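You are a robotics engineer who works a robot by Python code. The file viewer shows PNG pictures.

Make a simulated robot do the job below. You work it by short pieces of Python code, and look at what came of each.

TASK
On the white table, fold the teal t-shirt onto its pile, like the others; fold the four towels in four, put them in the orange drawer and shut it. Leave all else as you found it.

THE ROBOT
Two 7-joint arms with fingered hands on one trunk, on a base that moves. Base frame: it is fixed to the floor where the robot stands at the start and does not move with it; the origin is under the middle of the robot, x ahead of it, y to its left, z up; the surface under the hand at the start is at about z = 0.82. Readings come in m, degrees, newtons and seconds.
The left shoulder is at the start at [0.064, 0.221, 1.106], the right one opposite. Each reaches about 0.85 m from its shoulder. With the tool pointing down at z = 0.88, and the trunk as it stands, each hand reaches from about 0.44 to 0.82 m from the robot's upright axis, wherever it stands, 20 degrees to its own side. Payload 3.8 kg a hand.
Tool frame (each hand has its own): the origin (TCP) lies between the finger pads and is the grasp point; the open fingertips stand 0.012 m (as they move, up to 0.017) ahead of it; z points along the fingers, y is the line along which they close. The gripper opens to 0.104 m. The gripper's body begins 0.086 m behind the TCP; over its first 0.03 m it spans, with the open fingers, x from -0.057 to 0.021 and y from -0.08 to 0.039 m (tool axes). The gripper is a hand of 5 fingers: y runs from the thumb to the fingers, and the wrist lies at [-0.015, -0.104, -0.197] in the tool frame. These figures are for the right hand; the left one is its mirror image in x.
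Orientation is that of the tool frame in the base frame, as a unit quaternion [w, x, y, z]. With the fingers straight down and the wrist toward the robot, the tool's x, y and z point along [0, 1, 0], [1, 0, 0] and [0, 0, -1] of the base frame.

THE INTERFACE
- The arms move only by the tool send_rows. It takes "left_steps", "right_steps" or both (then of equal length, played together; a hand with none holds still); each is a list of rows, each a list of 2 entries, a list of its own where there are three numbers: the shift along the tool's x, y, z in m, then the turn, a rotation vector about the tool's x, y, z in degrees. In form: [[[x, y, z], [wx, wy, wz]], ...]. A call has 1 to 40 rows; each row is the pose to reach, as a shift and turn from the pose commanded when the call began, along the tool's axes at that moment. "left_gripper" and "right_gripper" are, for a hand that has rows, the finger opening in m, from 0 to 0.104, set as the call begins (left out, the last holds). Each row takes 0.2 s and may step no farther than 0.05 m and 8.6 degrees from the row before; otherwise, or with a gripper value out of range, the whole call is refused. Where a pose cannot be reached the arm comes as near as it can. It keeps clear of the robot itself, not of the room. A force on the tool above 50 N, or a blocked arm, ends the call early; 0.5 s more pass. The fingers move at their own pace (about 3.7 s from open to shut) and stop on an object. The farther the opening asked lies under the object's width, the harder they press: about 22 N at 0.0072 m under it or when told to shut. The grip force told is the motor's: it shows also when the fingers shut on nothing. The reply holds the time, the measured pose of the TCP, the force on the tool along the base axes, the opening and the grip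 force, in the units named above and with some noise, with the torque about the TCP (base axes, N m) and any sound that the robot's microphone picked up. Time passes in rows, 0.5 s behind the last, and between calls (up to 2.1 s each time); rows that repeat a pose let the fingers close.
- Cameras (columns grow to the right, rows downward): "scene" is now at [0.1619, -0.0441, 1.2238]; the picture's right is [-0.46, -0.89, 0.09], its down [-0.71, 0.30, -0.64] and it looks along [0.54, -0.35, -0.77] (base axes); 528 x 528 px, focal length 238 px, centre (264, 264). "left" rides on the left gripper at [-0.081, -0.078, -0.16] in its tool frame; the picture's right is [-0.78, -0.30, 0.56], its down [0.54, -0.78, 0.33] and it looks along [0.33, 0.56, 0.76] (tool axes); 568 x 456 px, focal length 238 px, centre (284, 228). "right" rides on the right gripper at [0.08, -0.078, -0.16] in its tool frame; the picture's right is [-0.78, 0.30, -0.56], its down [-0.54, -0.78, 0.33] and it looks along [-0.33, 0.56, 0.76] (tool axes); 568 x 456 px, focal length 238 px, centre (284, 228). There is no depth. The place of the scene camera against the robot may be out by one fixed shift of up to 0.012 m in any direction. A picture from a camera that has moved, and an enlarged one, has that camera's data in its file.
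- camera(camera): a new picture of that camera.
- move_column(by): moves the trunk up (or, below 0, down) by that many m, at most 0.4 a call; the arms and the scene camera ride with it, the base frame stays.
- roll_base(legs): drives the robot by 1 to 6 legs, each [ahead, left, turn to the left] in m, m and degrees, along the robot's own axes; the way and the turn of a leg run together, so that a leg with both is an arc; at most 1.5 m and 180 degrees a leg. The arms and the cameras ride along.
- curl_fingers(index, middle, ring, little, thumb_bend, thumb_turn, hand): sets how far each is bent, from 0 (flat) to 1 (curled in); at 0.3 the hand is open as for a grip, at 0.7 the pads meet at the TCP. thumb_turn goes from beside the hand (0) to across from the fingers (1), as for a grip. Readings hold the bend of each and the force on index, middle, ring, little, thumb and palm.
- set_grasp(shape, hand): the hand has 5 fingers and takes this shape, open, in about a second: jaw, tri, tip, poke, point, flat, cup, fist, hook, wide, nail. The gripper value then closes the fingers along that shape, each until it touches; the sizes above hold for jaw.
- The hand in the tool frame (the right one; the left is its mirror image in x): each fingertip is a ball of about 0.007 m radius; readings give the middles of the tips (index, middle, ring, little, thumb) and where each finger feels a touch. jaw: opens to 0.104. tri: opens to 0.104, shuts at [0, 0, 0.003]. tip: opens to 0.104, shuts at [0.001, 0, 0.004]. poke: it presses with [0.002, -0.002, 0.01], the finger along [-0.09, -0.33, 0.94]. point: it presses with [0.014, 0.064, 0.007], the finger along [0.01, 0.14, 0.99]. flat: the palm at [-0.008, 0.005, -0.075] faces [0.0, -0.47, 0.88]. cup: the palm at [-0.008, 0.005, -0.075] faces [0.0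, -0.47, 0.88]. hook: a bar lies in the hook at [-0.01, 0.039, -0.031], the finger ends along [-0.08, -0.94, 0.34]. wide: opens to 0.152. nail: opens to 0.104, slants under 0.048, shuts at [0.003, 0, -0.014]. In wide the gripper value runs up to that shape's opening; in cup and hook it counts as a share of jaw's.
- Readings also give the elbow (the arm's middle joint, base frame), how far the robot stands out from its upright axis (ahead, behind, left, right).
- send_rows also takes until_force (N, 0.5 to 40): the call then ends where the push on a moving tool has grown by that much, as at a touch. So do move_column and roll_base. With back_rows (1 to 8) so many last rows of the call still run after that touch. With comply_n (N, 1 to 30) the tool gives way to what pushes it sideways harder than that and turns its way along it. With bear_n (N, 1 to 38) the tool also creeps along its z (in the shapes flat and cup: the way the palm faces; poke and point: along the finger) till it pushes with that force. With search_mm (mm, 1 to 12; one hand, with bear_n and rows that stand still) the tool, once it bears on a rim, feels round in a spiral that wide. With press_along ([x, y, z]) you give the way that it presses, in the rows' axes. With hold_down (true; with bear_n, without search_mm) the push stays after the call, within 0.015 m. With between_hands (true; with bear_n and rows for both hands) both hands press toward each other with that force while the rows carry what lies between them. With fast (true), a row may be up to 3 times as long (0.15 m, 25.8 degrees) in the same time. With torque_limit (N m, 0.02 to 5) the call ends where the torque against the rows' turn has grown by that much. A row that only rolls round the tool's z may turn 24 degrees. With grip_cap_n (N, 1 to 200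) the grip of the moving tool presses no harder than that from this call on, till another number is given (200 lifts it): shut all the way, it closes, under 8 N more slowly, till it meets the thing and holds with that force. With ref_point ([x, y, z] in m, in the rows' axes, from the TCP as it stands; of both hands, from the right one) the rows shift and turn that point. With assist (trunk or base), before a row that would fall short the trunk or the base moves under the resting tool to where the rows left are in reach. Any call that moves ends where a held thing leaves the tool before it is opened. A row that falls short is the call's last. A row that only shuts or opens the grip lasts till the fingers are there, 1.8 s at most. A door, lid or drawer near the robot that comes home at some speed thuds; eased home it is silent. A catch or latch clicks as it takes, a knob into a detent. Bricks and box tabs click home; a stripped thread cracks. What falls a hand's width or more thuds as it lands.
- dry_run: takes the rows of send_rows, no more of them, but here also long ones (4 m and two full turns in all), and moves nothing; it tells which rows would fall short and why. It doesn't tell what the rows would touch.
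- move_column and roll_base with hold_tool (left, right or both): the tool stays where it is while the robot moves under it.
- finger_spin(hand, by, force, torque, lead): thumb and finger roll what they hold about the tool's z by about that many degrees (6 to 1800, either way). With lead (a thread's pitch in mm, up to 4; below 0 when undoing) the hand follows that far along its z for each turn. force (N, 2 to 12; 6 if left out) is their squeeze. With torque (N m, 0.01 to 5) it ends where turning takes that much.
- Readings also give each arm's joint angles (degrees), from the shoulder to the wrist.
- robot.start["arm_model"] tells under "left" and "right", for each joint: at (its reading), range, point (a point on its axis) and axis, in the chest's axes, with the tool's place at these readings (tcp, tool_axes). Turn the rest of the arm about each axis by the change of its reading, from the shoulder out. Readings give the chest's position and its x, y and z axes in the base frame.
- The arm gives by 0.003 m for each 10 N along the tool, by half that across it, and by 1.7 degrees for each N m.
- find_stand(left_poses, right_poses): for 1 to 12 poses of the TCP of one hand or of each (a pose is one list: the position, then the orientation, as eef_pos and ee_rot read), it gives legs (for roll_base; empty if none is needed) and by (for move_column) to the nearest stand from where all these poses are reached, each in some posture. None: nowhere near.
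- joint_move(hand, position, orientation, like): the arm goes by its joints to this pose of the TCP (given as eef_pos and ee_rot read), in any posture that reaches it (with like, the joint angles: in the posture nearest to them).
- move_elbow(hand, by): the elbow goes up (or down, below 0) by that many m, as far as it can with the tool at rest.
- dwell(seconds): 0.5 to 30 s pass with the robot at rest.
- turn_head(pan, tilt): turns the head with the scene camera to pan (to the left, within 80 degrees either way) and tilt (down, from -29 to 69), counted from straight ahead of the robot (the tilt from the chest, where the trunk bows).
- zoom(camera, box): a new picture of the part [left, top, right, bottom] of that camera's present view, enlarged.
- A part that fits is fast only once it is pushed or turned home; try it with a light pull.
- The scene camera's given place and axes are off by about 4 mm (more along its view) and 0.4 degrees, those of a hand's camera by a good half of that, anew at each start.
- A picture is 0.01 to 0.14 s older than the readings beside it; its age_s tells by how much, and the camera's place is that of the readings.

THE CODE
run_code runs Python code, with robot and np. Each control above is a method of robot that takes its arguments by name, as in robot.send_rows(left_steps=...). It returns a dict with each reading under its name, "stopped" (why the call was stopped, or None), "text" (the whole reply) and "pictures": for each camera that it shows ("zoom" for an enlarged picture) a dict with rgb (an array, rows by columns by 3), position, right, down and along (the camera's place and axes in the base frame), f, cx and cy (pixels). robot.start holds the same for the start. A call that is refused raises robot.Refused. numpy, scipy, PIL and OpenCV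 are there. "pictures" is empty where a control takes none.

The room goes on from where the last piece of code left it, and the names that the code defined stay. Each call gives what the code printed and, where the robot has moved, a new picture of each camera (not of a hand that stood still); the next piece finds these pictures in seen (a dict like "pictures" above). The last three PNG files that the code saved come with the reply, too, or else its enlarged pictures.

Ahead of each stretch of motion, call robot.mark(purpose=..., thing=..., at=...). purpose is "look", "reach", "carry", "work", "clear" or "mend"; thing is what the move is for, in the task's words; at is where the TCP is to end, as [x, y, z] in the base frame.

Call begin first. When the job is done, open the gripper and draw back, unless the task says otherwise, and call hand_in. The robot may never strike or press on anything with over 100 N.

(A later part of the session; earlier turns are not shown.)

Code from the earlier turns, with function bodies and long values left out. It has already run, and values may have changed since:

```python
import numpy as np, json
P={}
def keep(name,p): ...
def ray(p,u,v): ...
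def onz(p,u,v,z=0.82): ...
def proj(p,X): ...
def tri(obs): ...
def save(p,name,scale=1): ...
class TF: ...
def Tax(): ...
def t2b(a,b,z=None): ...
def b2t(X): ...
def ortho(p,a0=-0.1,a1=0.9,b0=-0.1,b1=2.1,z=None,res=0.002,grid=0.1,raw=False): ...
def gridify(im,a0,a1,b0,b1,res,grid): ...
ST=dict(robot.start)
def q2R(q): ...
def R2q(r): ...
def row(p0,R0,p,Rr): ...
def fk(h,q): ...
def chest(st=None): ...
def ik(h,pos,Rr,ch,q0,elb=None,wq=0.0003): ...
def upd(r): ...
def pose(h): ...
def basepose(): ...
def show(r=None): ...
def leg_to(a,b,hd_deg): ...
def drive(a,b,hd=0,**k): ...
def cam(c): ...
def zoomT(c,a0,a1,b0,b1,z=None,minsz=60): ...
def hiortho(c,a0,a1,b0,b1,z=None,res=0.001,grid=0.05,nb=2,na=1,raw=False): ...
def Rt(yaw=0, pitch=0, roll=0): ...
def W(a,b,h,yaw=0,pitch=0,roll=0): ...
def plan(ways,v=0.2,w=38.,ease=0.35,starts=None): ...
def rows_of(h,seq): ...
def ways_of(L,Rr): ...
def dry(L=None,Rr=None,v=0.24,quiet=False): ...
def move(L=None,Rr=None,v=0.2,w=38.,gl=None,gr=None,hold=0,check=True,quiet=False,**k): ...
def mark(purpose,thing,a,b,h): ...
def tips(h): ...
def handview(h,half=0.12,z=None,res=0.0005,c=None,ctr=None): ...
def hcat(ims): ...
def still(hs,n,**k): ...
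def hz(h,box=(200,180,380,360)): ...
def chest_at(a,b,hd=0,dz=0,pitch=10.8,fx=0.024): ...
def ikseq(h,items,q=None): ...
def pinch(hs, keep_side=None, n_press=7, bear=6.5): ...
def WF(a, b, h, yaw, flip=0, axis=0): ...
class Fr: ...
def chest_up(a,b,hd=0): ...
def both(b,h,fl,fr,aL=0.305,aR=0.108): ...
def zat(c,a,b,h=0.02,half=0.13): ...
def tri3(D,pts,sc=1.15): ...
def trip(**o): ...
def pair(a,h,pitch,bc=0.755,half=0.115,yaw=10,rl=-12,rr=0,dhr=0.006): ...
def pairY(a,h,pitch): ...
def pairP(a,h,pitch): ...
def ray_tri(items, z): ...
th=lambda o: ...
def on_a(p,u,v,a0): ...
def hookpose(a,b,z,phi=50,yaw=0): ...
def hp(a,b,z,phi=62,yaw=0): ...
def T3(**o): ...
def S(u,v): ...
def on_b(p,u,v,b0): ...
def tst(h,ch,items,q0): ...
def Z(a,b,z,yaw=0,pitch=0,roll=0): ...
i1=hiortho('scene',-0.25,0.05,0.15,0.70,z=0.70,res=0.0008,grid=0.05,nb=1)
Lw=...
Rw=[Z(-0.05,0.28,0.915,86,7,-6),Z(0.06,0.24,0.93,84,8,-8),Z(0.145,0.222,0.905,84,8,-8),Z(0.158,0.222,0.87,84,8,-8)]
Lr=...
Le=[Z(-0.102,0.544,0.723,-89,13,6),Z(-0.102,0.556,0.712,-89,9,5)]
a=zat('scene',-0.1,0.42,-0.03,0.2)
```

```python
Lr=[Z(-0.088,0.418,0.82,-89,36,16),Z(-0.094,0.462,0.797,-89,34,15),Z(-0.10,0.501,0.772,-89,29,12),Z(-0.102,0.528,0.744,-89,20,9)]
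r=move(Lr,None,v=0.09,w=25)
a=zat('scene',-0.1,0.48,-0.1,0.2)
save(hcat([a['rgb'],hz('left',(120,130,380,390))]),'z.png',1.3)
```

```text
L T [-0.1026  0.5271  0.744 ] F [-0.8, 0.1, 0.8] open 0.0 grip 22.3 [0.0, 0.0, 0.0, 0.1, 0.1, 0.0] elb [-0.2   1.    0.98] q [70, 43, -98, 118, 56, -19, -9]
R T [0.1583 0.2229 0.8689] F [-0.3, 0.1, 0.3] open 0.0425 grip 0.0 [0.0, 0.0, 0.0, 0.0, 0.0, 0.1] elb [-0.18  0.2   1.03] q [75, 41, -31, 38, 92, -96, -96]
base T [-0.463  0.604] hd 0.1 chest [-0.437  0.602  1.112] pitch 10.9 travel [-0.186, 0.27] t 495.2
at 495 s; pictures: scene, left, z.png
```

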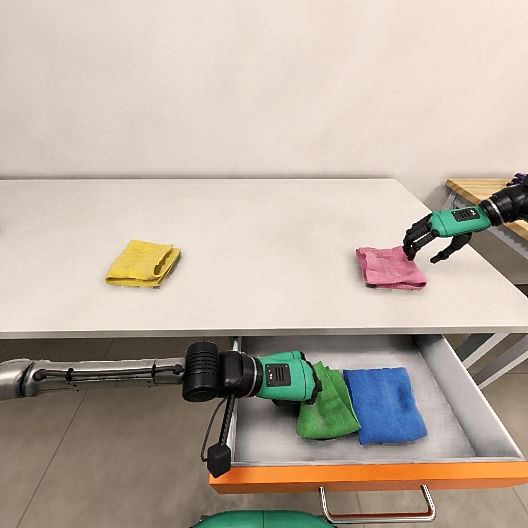

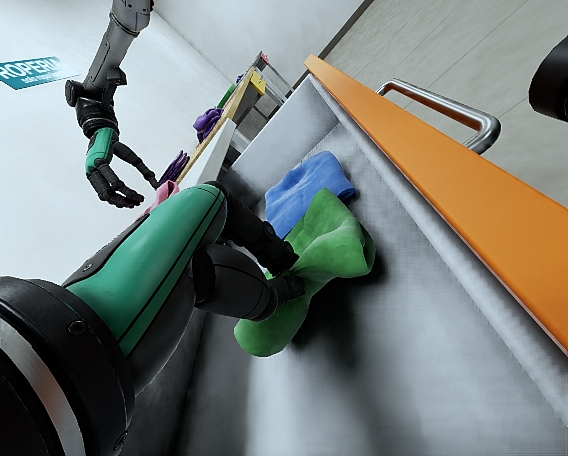

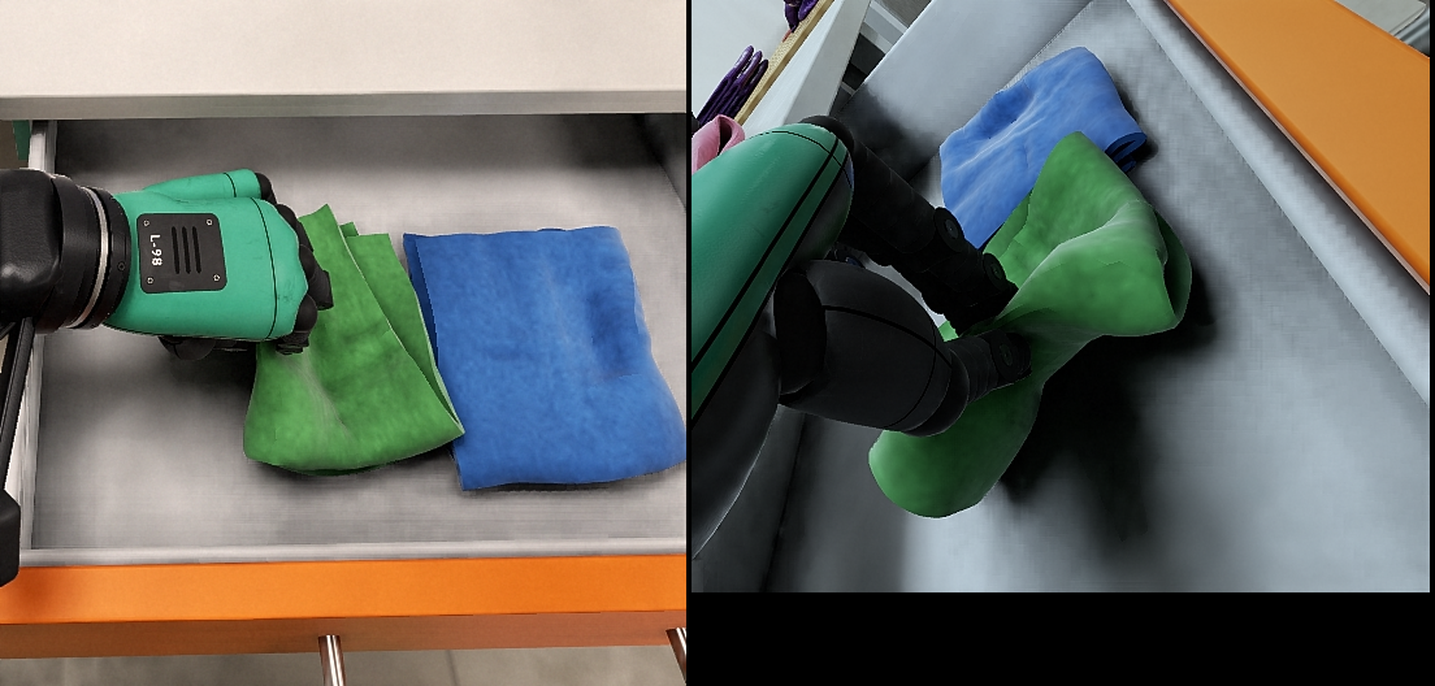

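```python
r=move([Z(-0.102,0.547,0.723,-89,13,6),Z(-0.102,0.562,0.713,-89,9,5)],None,v=0.07,w=25,quiet=True); print(ST['left_force'])
mark('clear','green towel',-0.09,0.58,0.05)
r=move([Z(-0.102,0.575,0.716,-89,6,5)],None,v=0.012,gl=0.042,hold=1,quiet=True); print(ST['left_force'],ST['left_opening'])
r=move([Z(-0.102,0.58,0.76,-89,5,5),Z(-0.095,0.60,0.86,-87,6,6),Z(-0.04,0.72,0.925,-85,7,8)],None,v=0.13)
a=zat('scene',-0.1,0.46,-0.1,0.22)
save(a,'z.png',1.5)
```

```text
[-1.1, 0.1, 1.2]
[-0.7, 0.6, 0.8] 0.0425
L T [-0.0391  0.7196  0.9237] F [-0.6, 0.2, 0.8] open 0.0425 grip 0.0 [0.0, 0.0, 0.0, 0.0, 0.0, 0.0] elb [-0.28  1.09  1.1 ] q [97, 72, -85, 126, 110, -51, -41]
R T [0.1584 0.223  0.8689] F [-0.3, 0.0, 0.2] open 0.0425 grip 0.0 [0.1, 0.0, 0.0, 0.0, 0.0, 0.1] elb [-0.18  0.2   1.03] q [75, 41, -31, 38, 92, -96, -96]
base T [-0.463  0.604] hd 0.1 chest [-0.437  0.602  1.111] pitch 11.0 travel [-0.186, 0.27] t 501.9
at 502 s; pictures: scene, left, z.png
```

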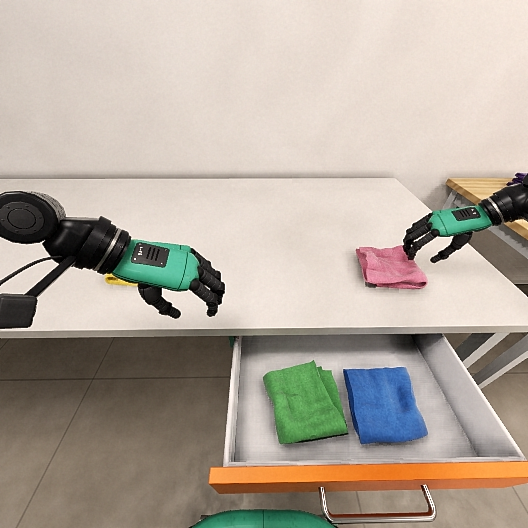

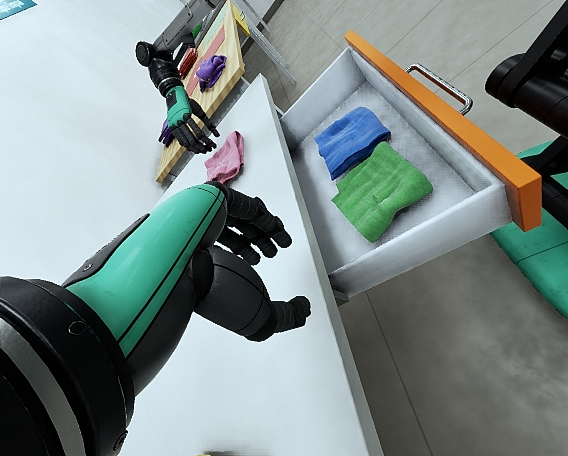

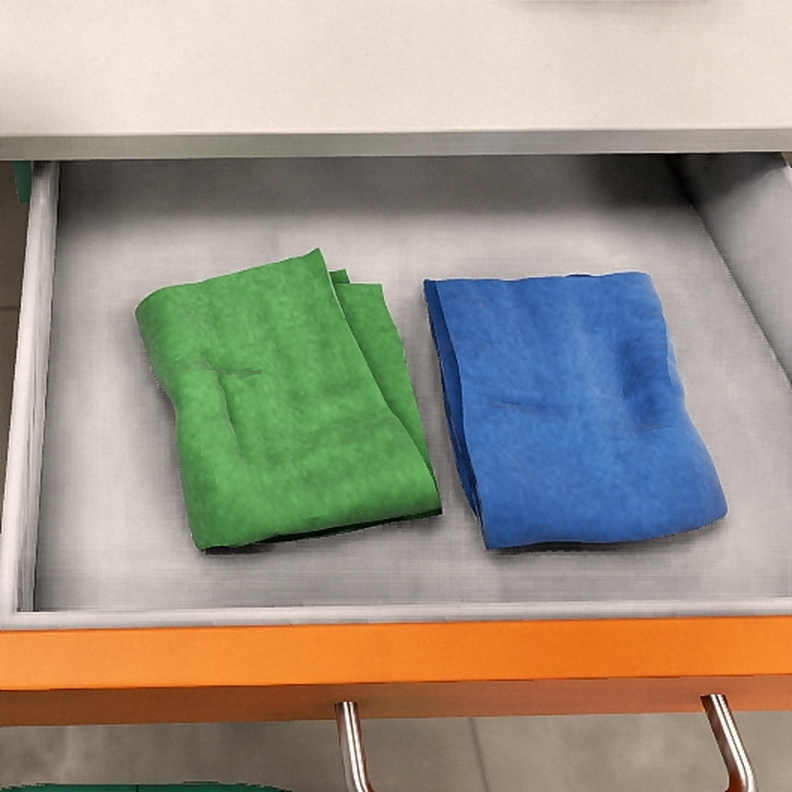

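```python
b=zat('left',-0.1,0.47,-0.12,0.16); save(b,'z.png',1.6)
mark('reach','yellow and pink towels',0.178,0.95,0.02)
Lw=[W(0.07,0.87,0.115,-84,8,8),W(0.158,0.966,0.09,-82,8,9),W(0.172,0.975,0.05,-82,8,9)]
print(dry(Lw+[W(0.178,0.972,0.018,-82,10,9),W(0.18,0.95,0.02,-82,10,9),W(0.17,0.93,0.15,-82,10,9)],None))
```

```text
DRY 14 every row is in reach
True
at 502 s; pictures: scene, z.png
```

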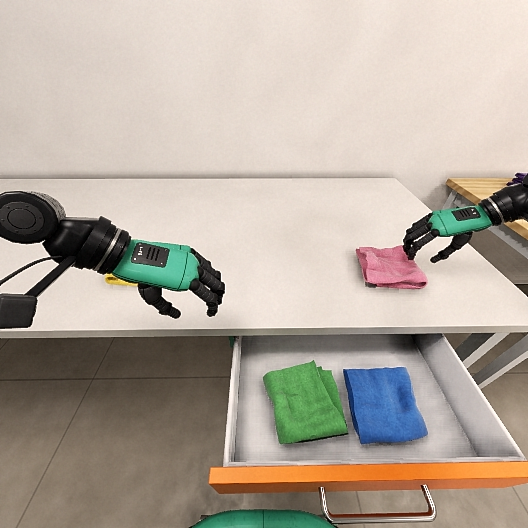

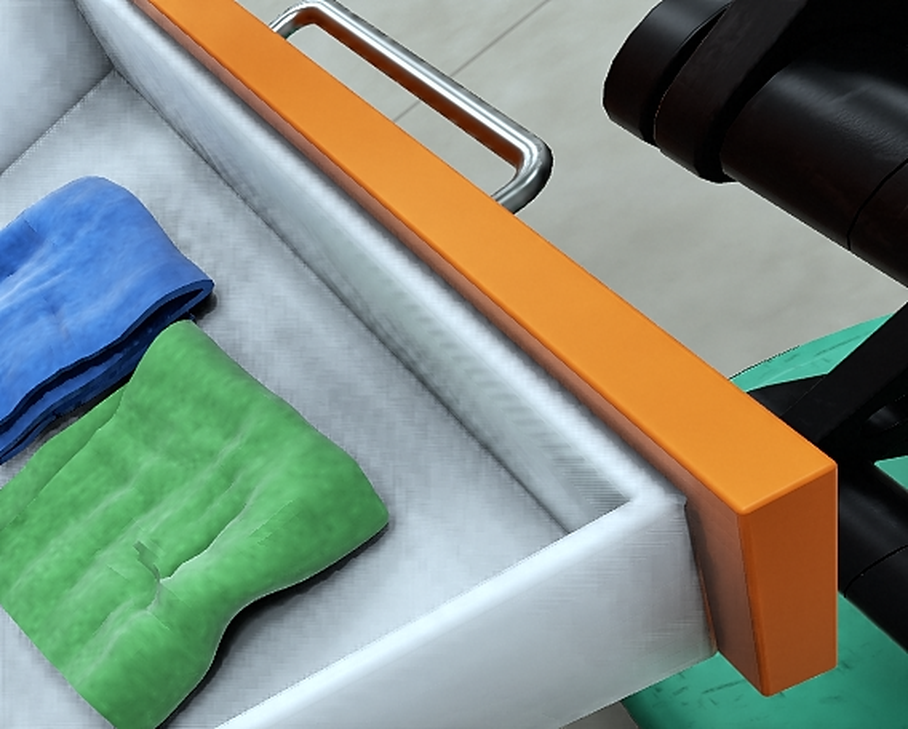

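```python
cam('left'); b=zat('left',-0.1,0.49,-0.12,0.14)
r=move(Lw,None,v=0.18)
print(tips('left').round(4))
save(hcat([handview('left',0.11,z=0.832),hz('left',(130,100,400,370)),b['rgb']]),'h.png',1.15)
```

```text
L T [0.1717 0.9755 0.8702] F [-0.6, 0.3, 0.9] open 0.0425 grip 0.0 [0.0, 0.0, 0.1, 0.0, 0.0, 0.0] elb [-0.18  1.01  1.07] q [90, 46, -77, 36, 127, -83, -99]
R T [0.1585 0.2231 0.8689] F [-0.2, 0.1, 0.0] open 0.0425 grip 0.0 [0.0, 0.0, 0.0, 0.0, 0.0, 0.0] elb [-0.18  0.2   1.03] q [75, 41, -31, 38, 92, -96, -96]
base T [-0.463  0.604] hd 0.1 chest [-0.437  0.602  1.112] pitch 10.9 travel [-0.186, 0.27] t 504.9
[[0.1701 0.9473 0.8696]
 [0.1863 0.9493 0.8726]
 [0.2026 0.9519 0.8786]
 [0.216  0.9541 0.8934]
 [0.1679 1.0036 0.8629]]
at 505 s; pictures: scene, left, h.png
```

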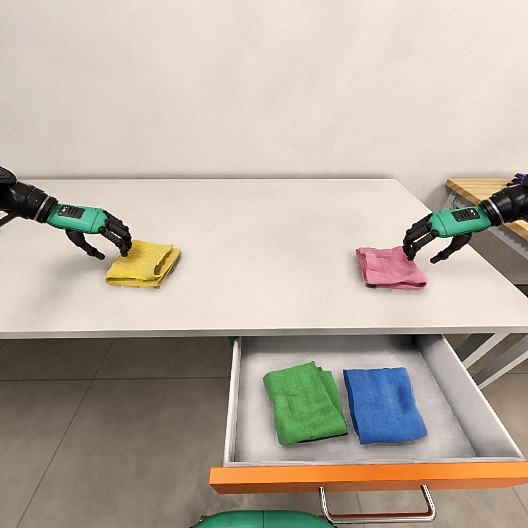

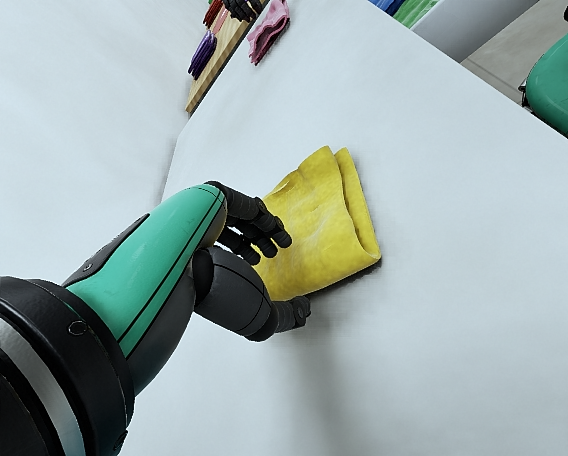

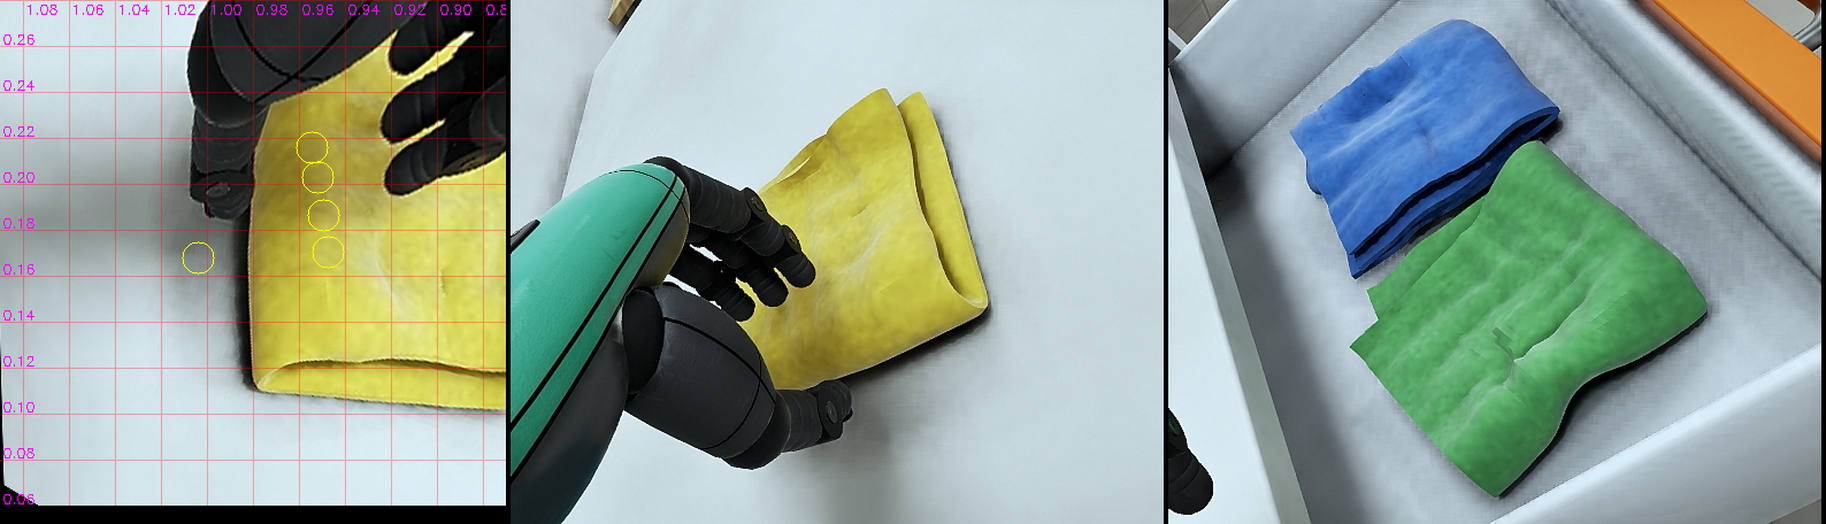

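```python
r=move([W(0.178,0.968,0.028,-83,10,8)],[W(0.163,0.2305,0.028,86,10,-8)],v=0.05,quiet=True)
r=pinch(['left','right'],{'left':+1,'right':+1})
print(tips('left').round(4)); print(tips('right').round(4))
save(hcat([hz(h,(130,100,400,370)) for h in ('left','right')]),'h.png',1)
```

```text
left pressed at [0.1804 0.9658 0.8389] [0.1, 0.9, 3.4]
right pressed at [0.1648 0.2333 0.8345] [-1.0, -1.5, 6.1]
L T [0.1822 0.9449 0.8424] F [-0.4, 1.6, 6.6] open 0.0 grip 22.0 [0.0, 0.1, 0.1, 0.0, 0.1, 0.1] elb [-0.16  0.99  1.06] q [87, 40, -75, 31, 127, -82, -102]
R T [0.1663 0.254  0.8377] F [-0.2, -0.8, 6.0] open 0.0048 grip 21.6 [0.0, 0.0, 0.0, 0.1, 0.0, 0.1] elb [-0.17  0.22  1.02] q [74, 36, -30, 35, 91, -94, -100]
base T [-0.463  0.604] hd 0.1 chest [-0.438  0.602  1.112] pitch 10.8 travel [-0.186, 0.27] t 511.9
[[0.1791 0.9398 0.8384]
 [0.1936 0.9422 0.8403]
 [0.2098 0.949  0.8445]
 [0.2222 0.9515 0.8609]
 [0.1821 0.9596 0.8373]]
[[0.1618 0.2646 0.836 ]
 [0.1798 0.2607 0.8361]
 [0.1947 0.2551 0.8417]
 [0.2074 0.2527 0.8559]
 [0.1673 0.2431 0.8342]]
at 512 s; pictures: scene, right, left, h.png
```

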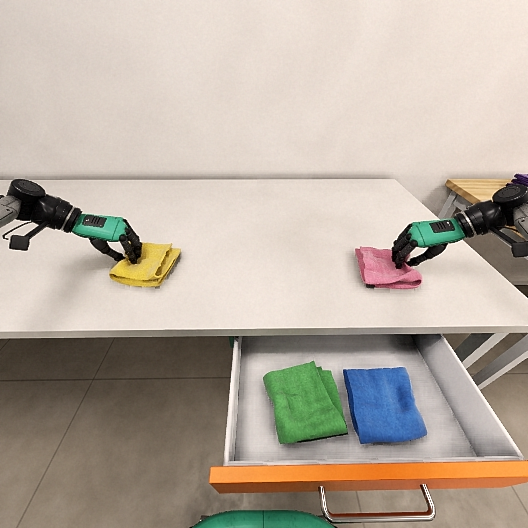

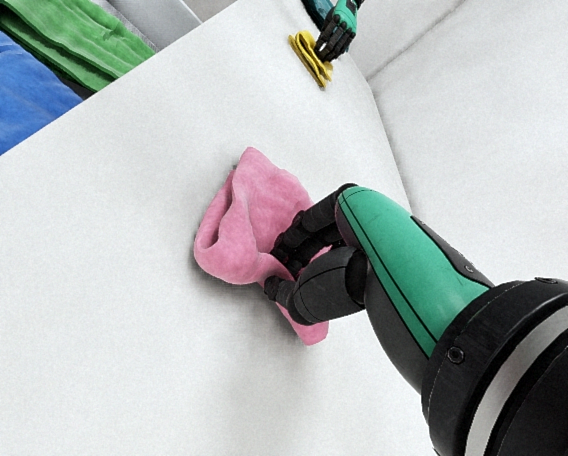

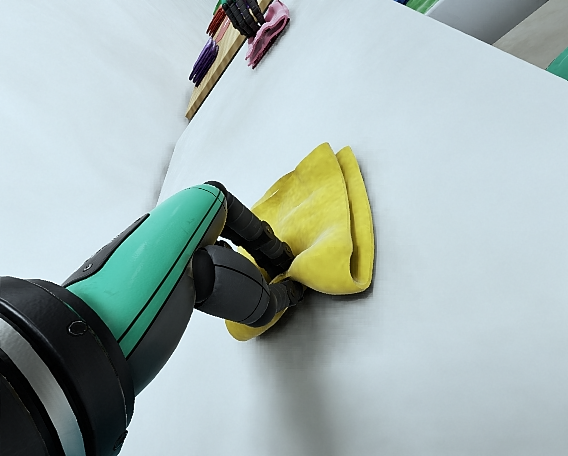

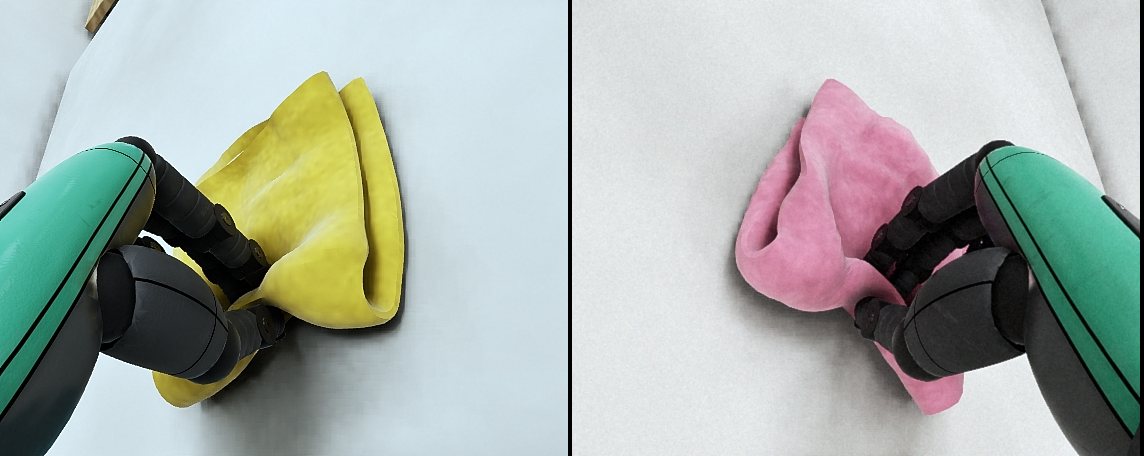

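```python
mark('carry','pink and yellow towels',-0.088,0.485,0.06)
Lw=[W(0.18,0.935,0.07,-83,10,8),W(0.168,0.92,0.145,-84,11,8),W(0.13,0.89,0.16,-85,14,9),W(0.09,0.86,0.16,-86,17,10),W(0.07,0.85,0.16,-86,19,10)]
Rw=[W(0.165,0.265,0.07,86,10,-8),W(0.15,0.29,0.15,86,13,-9),W(0.02,0.38,0.16,88,24,-13),Z(-0.08,0.455,0.95,89,32,-16),Z(-0.088,0.485,0.885,89,36,-16)]
Rr=[Z(-0.088,0.465,0.843,89,36,-16),Z(-0.094,0.42,0.82,89,34,-15),Z(-0.10,0.38,0.797,89,29,-12),Z(-0.102,0.348,0.77,89,21,-9)]
print(dry(Lw+[Lw[-1]]*4,Rw+Rr))
```

```text
DRY 17 every row is in reach
True
at 512 s; pictures: scene
```

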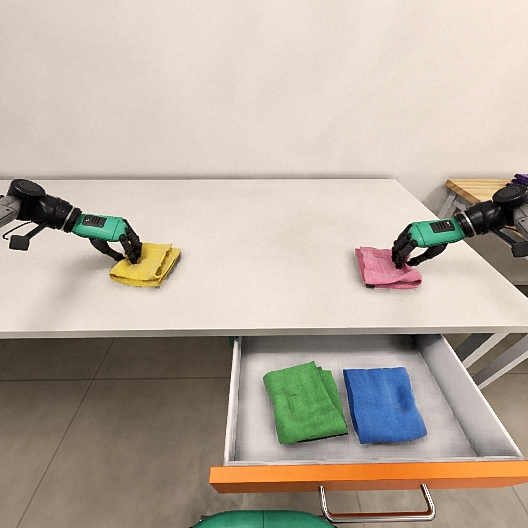

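```python
r=move(Lw[:2],Rw[:2],v=0.10,quiet=True)
print(ST['left_finger_force'],ST['right_finger_force'],ST['left_opening'],ST['right_opening'])
cam('scene'); save(hcat([zat('scene',0.15,0.9,0.08,0.16)['rgb'],zat('scene',0.15,0.3,0.08,0.16)['rgb']]),'z.png',1.3)
```

```text
21.5 21.7 0.0 0.0026
at 515 s; pictures: scene, right, left, z.png
```

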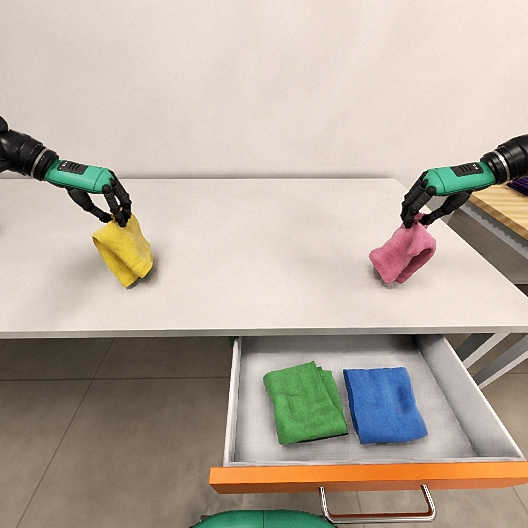

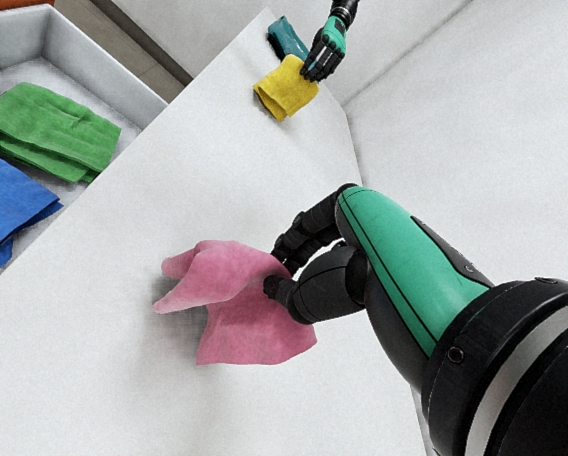

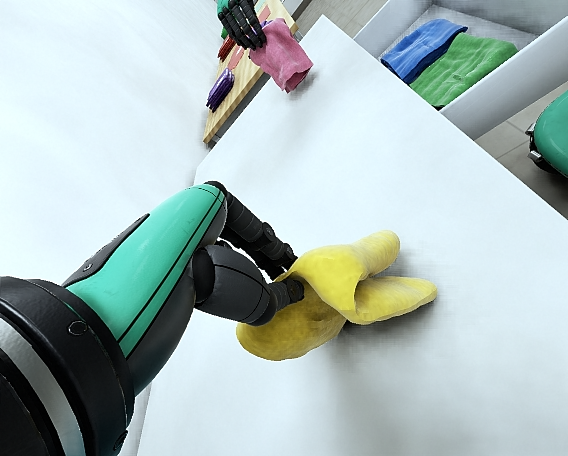

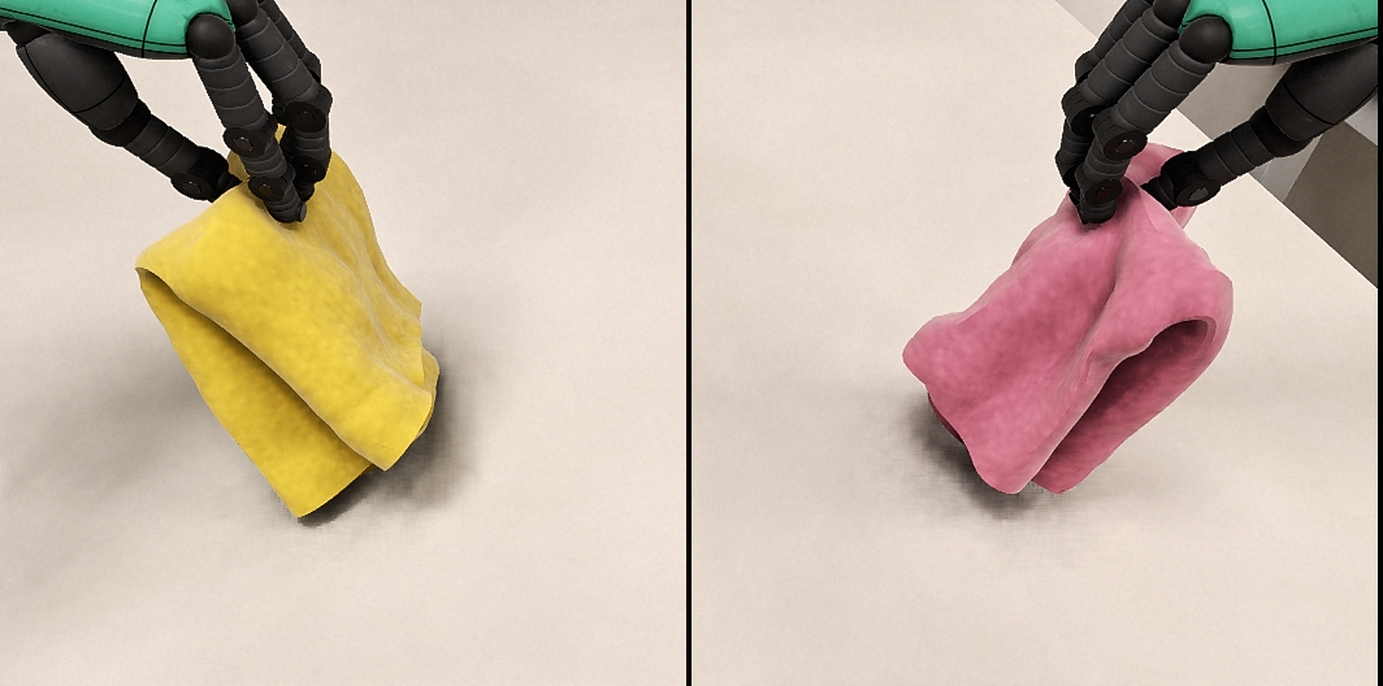

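```python
Rw2=[W(0.02,0.38,0.165,88,24,-14),Z(-0.08,0.455,0.955,89,32,-18),Z(-0.088,0.485,0.885,89,36,-20)]
r=move(Lw[2:],Rw2,v=0.15,w=30,hold=1)
cam('left')
a=zat('scene',-0.1,0.48,-0.02,0.2); b=zat('left',-0.1,0.48,-0.03,0.16)
save(hcat([a['rgb'],b['rgb'],hz('right',(100,196,380,456))]),'z.png',1.15)
```

```text
L T [0.0697 0.8502 0.9801] F [-0.6, 0.7, 0.2] open 0.0 grip 22.2 [0.0, 0.0, 0.0, 0.0, 0.0, 0.0] elb [-0.28  1.09  1.08] q [87, 71, -68, 91, 135, -69, -74]
R T [-0.0872  0.4856  0.8842] F [-0.2, -0.1, -0.2] open 0.0 grip 22.3 [0.0, 0.0, 0.1, 0.0, 0.0, 0.0] elb [-0.44  0.19  0.88] q [-9, 39, 10, 134, 102, -61, -73]
base T [-0.463  0.604] hd 0.1 chest [-0.437  0.602  1.111] pitch 11.0 travel [-0.186, 0.27] t 520.1
at 521 s; pictures: scene, right, left, z.png
```

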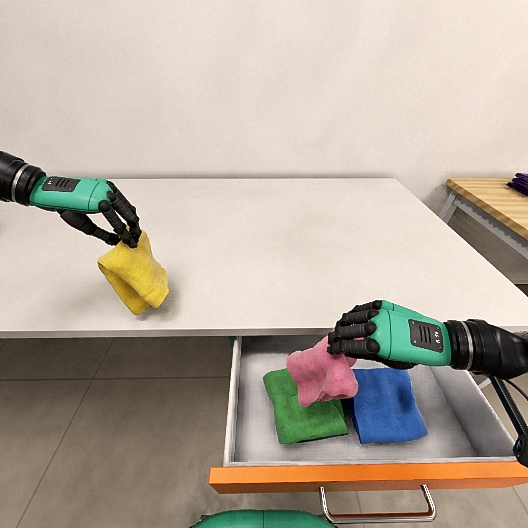

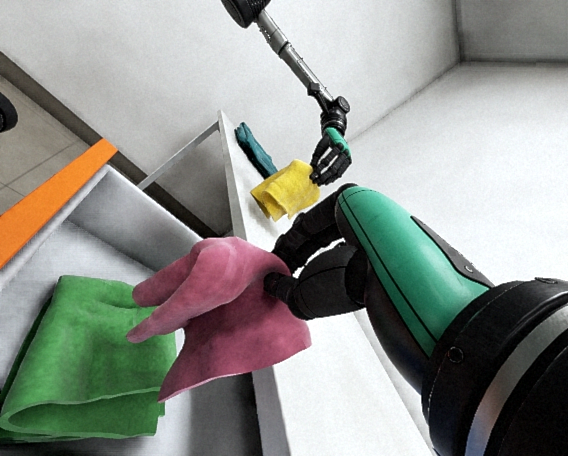

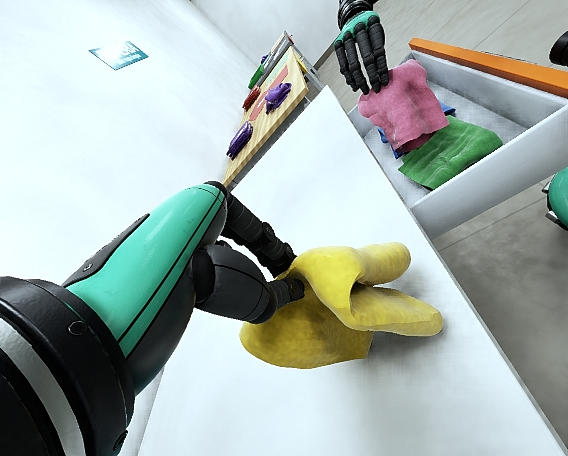

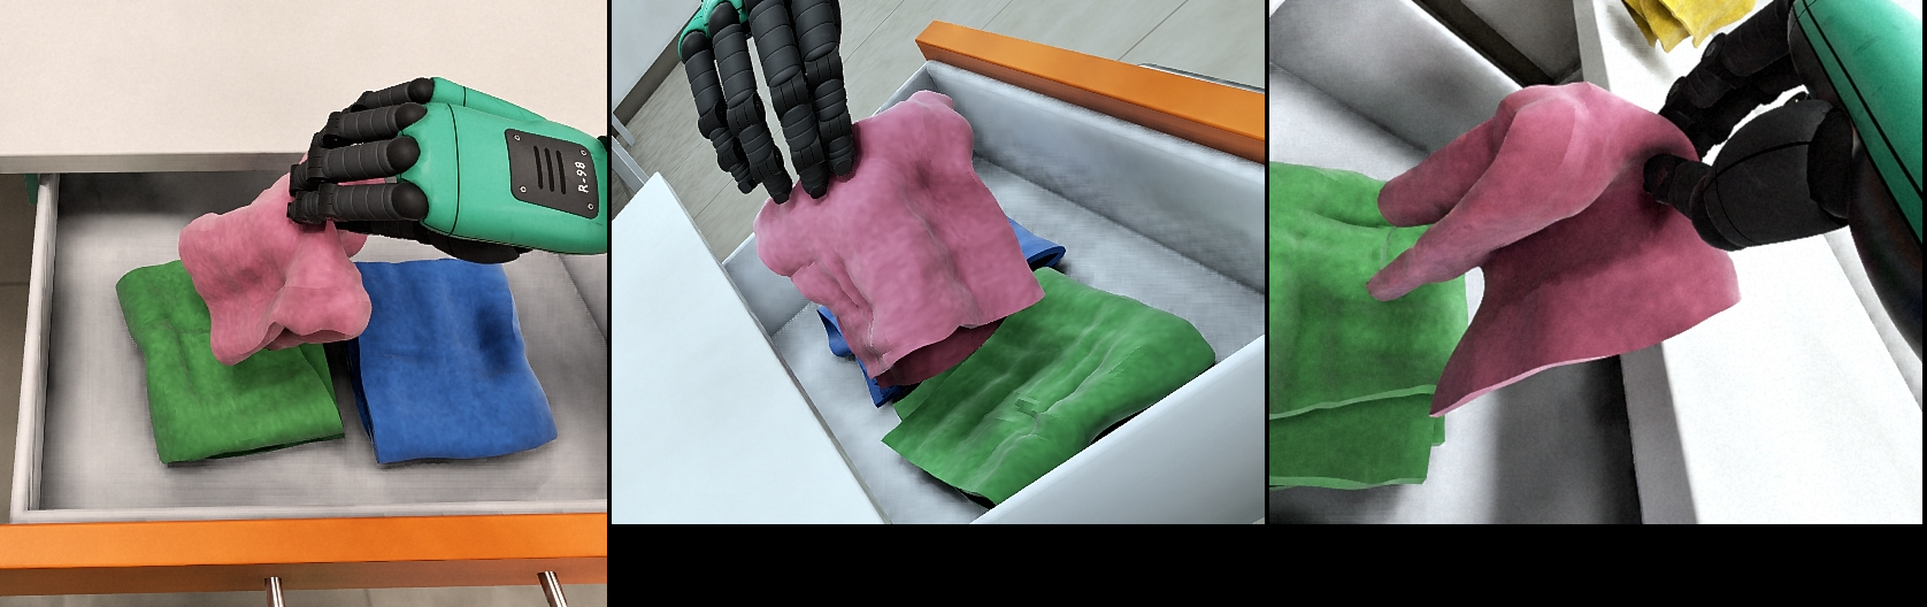

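```python
cam('right')
p=P['right']; tcp=pose('right')[0]
for nm,(u,v) in dict(corner=(159,402),nearB=(127,338),nearT=(133,298)).items():
    o,d=ray(p,u,v); d=d/np.linalg.norm(d)
    print(nm,[((b2t(o+s*d)-b2t(tcp)).round(3).tolist(),round(np.linalg.norm(o+s*d-tcp),3)) for s in (0.2,0.22,0.24,0.26)])
X,e=tri([(a,222/1.15,362/1.15),(b,(1043-612)/1.15,297/1.15)]); print('near top',(b2t(X)-b2t(tcp)).round(3),np.round(e,1).tolist())
Rr=[Z(-0.092,0.455,0.842,89,36,-20),Z(-0.097,0.415,0.818,89,34,-18),Z(-0.101,0.377,0.796,89,29,-14),Z(-0.102,0.347,0.77,89,21,-10)]
print(dry(None,Rr+[Z(-0.102,0.323,0.748,89,14,-8),Z(-0.102,0.308,0.736,89,11,-7)]))
```

```text
corner [([-0.021, -0.059, -0.094], np.float64(0.113)), ([-0.01, -0.052, -0.109], np.float64(0.121)), ([0.001, -0.044, -0.124], np.float64(0.132)), ([0.012, -0.037, -0.139], np.float64(0.144))]
nearB [([-0.053, -0.027, -0.095], np.float64(0.112)), ([-0.045, -0.016, -0.11], np.float64(0.12)), ([-0.037, -0.006, -0.125], np.float64(0.13)), ([-0.029, 0.005, -0.14], np.float64(0.143))]
nearT [([-0.063, -0.007, -0.084], np.float64(0.105)), ([-0.056, 0.006, -0.098], np.float64(0.113)), ([-0.049, 0.018, -0.112], np.float64(0.123)), ([-0.042, 0.031, -0.126], np.float64(0.136))]
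near top [-0.036  0.049 -0.12 ] [[-0.3, 1.1], [-1.4, 0.4]]
DRY 8 every row is in reach
True
at 522 s; pictures: scene
```

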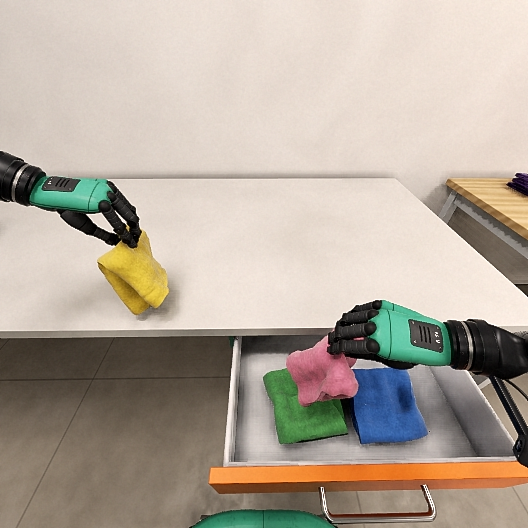

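```python
Rgo=[Z(-0.092,0.58,0.905,89,30,-14),Z(-0.095,0.69,0.90,89,26,-10),Z(-0.095,0.725,0.86,89,26,-10)]
Rr=[Z(-0.096,0.69,0.828,89,26,-10),Z(-0.098,0.63,0.806,89,26,-9),Z(-0.10,0.58,0.778,89,24,-8),Z(-0.10,0.535,0.752,89,20,-7),Z(-0.10,0.49,0.738,89,14,-6)]
print(dry(None,Rgo+Rr))
ch=chest_at(-0.463,0.604)
for bb in (0.604,0.50,0.45):
    ch=chest_at(-0.463,bb); print(bb)
    tst('left',ch,[('b%.2f'%b_,Z(-0.095,b_,z_,-89,26,10)) for b_,z_ in ((0.40,0.9),(0.25,0.9),(0.15,0.86),(0.23,0.806),(0.37,0.738))],[55,22,-76,114,36,-28,0])
```

```text
DRY 13 every row is in reach
True
0.604
  l b0.40 [ 67.  20. -73. 116.  53. -43.  -0.] err 0.0 0.0 elb [-0.16  0.9   0.95]
  l b0.25 [ 70.  -9. -77.  87.  47. -41.   2.] err 0.0 0.0 elb [-0.15  0.75  0.97]
  l b0.15 [ 76. -21. -90.  67.  47. -22.  10.] err 0.028 4.2 elb [-0.16  0.69  1.  ]
  l b0.23 [ 73. -12. -93.  74.  44. -23.  11.] err 0.0 0.0 elb [-0.15  0.74  0.97]
  l b0.37 [ 66.  14. -95.  96.  37. -18.   9.] err 0.0 0.0 elb [-0.16  0.87  0.94]
0.5
  l b0.40 [ 65.  41. -70. 128.  66. -38. -10.] err 0.0 0.0 elb [-0.2   0.89  0.97]
  l b0.25 [ 67.  11. -74. 108.  49. -44.   1.] err 0.0 0.0 elb [-0.15  0.75  0.95]
  l b0.15 [ 66.  -8. -79.  86.  44. -38.  -0.] err 0.0 0.0 elb [-0.16  0.65  0.95]
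  l b0.23 [ 60.   8. -81.  98.  44. -33.  -3.] err 0.0 0.0 elb [-0.17  0.73  0.92]
  l b0.37 [ 63.  34. -92. 110.  53. -16. -11.] err 0.0 0.0 elb [-0.2   0.86  0.94]
0.45
  l b0.40 [ 61.  52. -65. 132.  77. -37. -21.] err 0.0 0.0 elb [-0.24  0.88  0.98]
  l b0.25 [ 63.  19. -70. 116.  53. -46.  -3.] err 0.0 0.0 elb [-0.17  0.74  0.94]
  l b0.15 [ 61.   1. -75.  97.  44. -41.  -3.] err 0.0 0.0 elb [-0.17  0.65  0.93]
  l b0.23 [ 57.  17. -78. 106.  47. -34.  -8.] err 0.0 0.0 elb [-0.19  0.73  0.91]
  l b0.37 [ 60.  43. -89. 114.  70. -16. -30.] err 0.0 0.0 elb [-0.22  0.85  0.95]
at 522 s; pictures: scene
```

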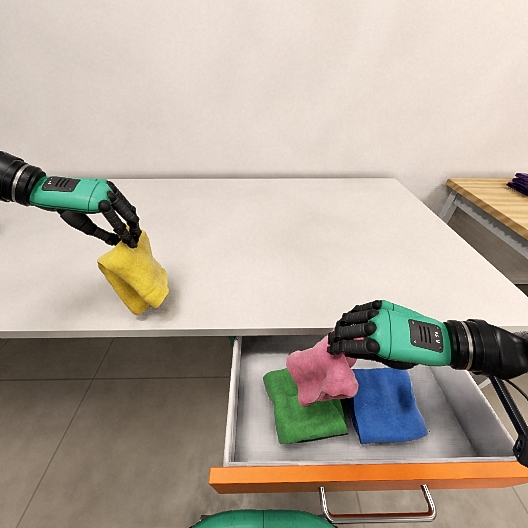

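```python
mark('carry','pink towel',-0.10,0.484,-0.08)
Rgo=[Z(-0.092,0.58,0.912,89,30,-14),Z(-0.095,0.70,0.905,89,26,-10),Z(-0.095,0.73,0.865,89,26,-10)]
Rr=[Z(-0.096,0.695,0.83,89,26,-10),Z(-0.098,0.635,0.807,89,26,-9),Z(-0.10,0.585,0.78,89,24,-8)]
r=move(None,Rgo+Rr,v=0.11,w=25)
cam('left')
a=zat('scene',-0.1,0.58,-0.05,0.2); b=zat('left',-0.1,0.6,-0.05,0.14)
save(hcat([a['rgb'],b['rgb'],hz('right',(120,130,380,390))]),'z.png',1.15)
```

```text
L T [0.0698 0.8502 0.9802] F [-0.6, 0.6, -0.1] open 0.0 grip 22.0 [0.0, 0.0, 0.1, 0.1, 0.0, 0.2] elb [-0.28  1.09  1.09] q [89, 71, -71, 91, 136, -68, -75]
R T [-0.0991  0.5856  0.7798] F [0.0, 0.3, 0.0] open 0.0 grip 21.8 [0.1, 0.0, 0.0, 0.0, 0.1, 0.0] elb [-0.35  0.18  0.89] q [16, 46, -32, 125, 82, -50, -56]
base T [-0.463  0.604] hd 0.1 chest [-0.437  0.602  1.111] pitch 11.0 travel [-0.186, 0.27] t 527.0
at 528 s; pictures: scene, right, z.png
```

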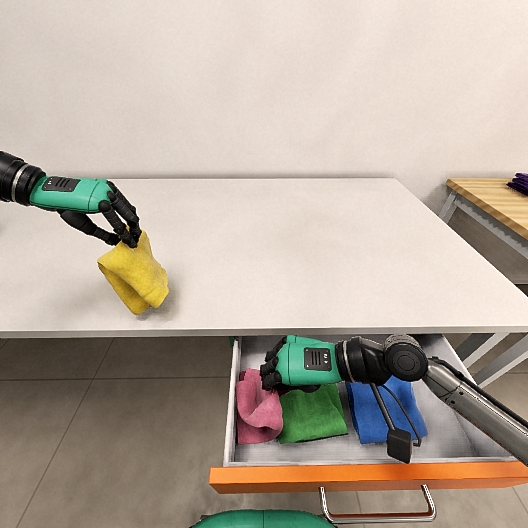

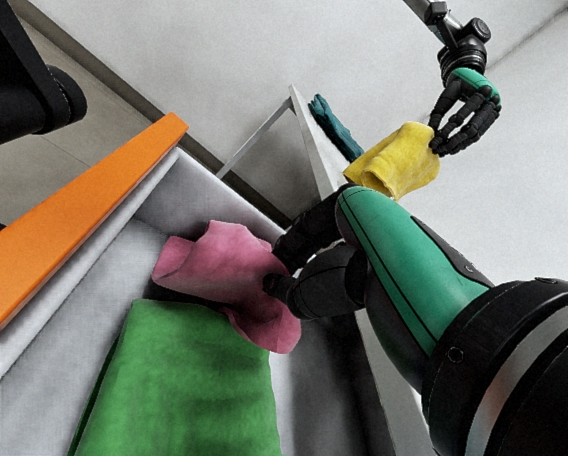

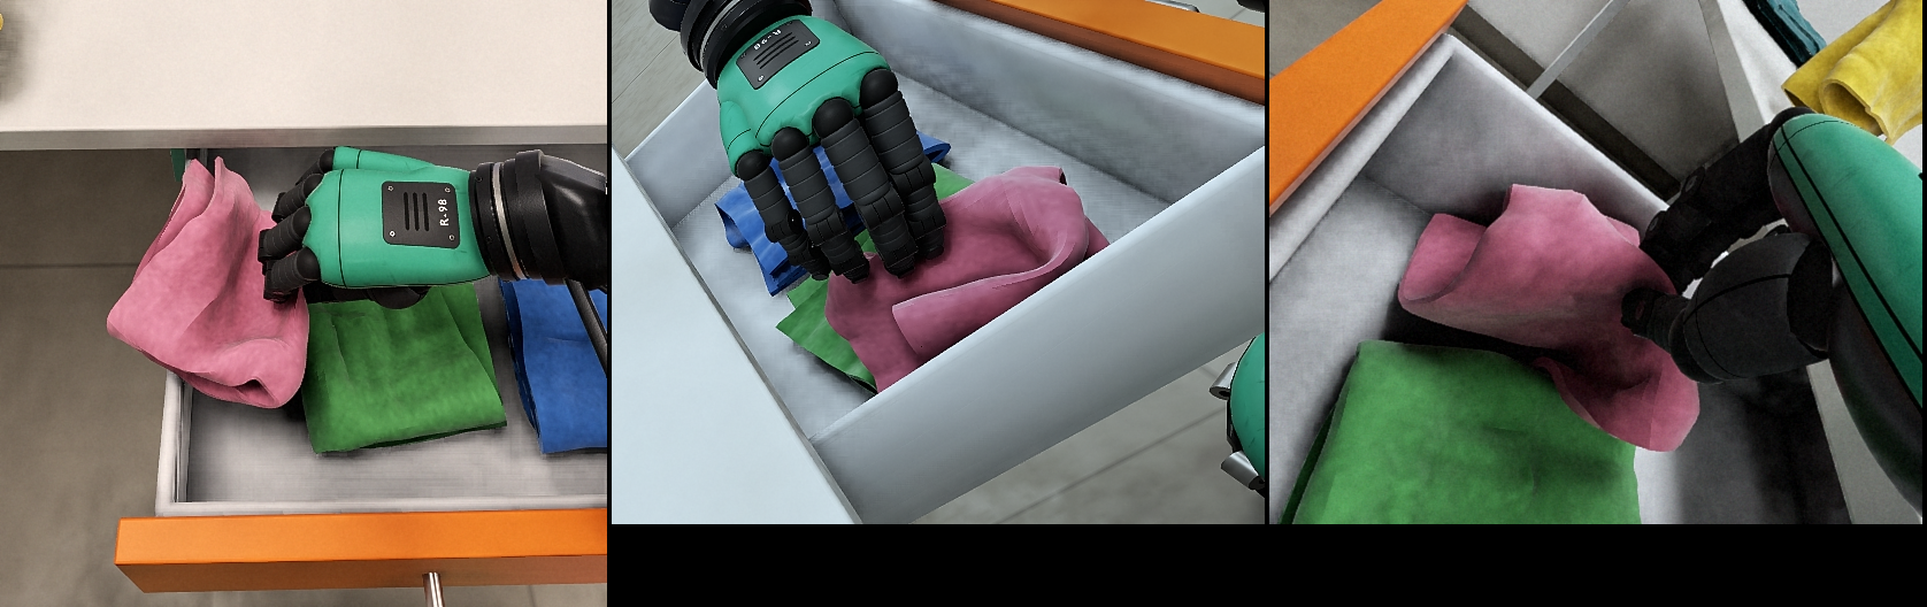

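```python
for c in ['scene','left','right']: cam(c)
a=zat('scene',-0.1,0.60,-0.08,0.12); b=zat('left',-0.1,0.61,-0.07,0.1)
save(hcat([a['rgb'],b['rgb'],hz('right',(130,190,330,370))]),'z.png',1.15)
```

```text
at 528 s; pictures: z.png
```

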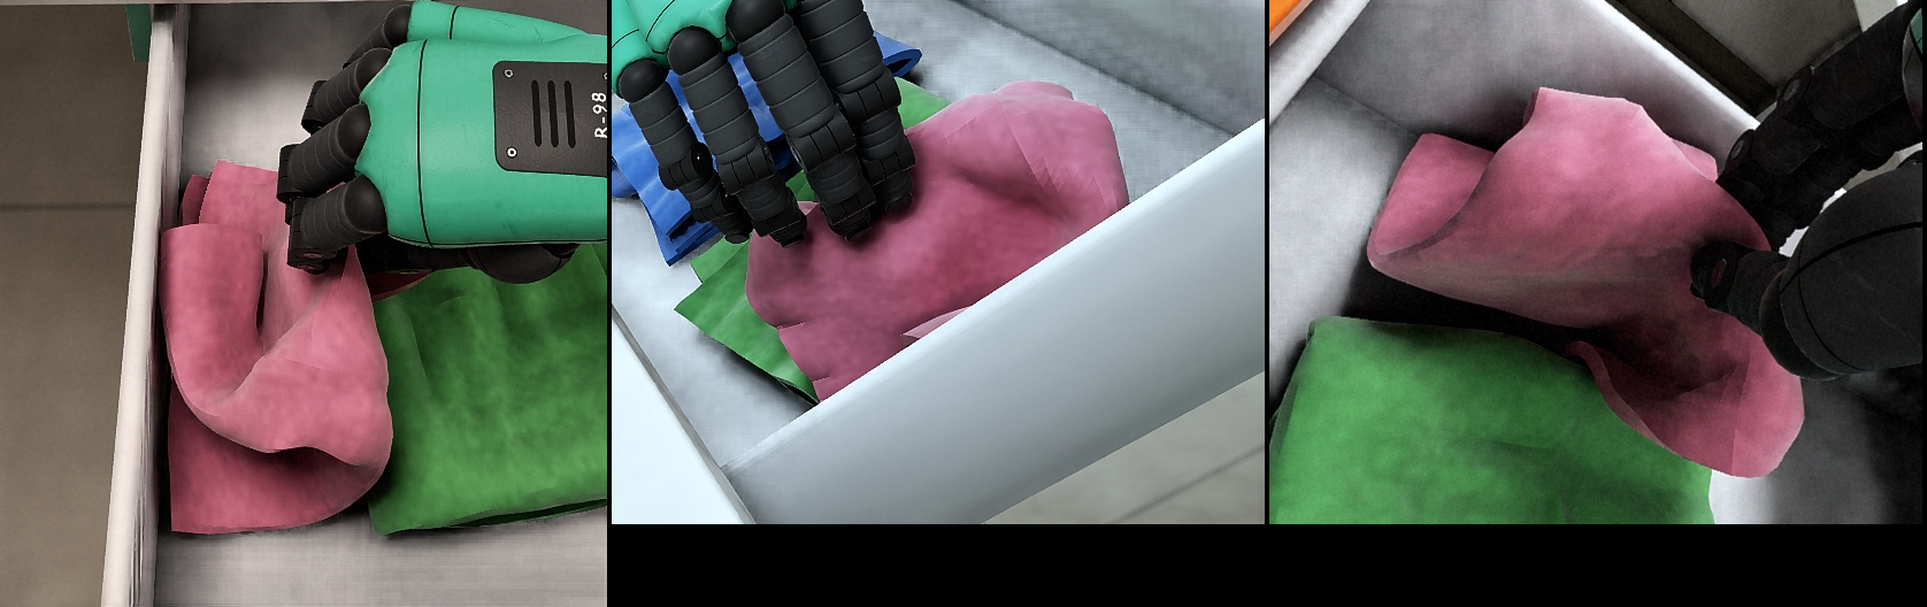

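```python
mark('mend','pink towel',-0.10,0.55,-0.015)
r=move(None,[Z(-0.10,0.568,0.80,89,22,-6),Z(-0.10,0.548,0.808,89,20,-3)],v=0.06,w=25,hold=3)
for c in ['scene','left','right']: cam(c)
a=zat('scene',-0.1,0.58,-0.08,0.13); b=zat('left',-0.1,0.59,-0.06,0.11)
save(hcat([a['rgb'],b['rgb'],hz('right',(110,190,340,400))]),'z.png',1.15)
```

```text
L T [0.0698 0.8502 0.9802] F [-0.7, 0.7, 0.0] open 0.0 grip 21.6 [0.0, 0.0, 0.1, 0.0, 0.0, 0.0] elb [-0.28  1.09  1.09] q [89, 71, -71, 91, 136, -68, -75]
R T [-0.1002  0.5473  0.8083] F [-0.1, 0.0, -0.4] open 0.0 grip 22.2 [0.1, 0.0, 0.0, 0.1, 0.0, 0.0] elb [-0.34  0.16  0.92] q [20, 51, -28, 127, 89, -58, -52]
base T [-0.463  0.604] hd 0.1 chest [-0.437  0.602  1.111] pitch 11.0 travel [-0.186, 0.27] t 530.0
at 530 s; pictures: scene, right, z.png
```

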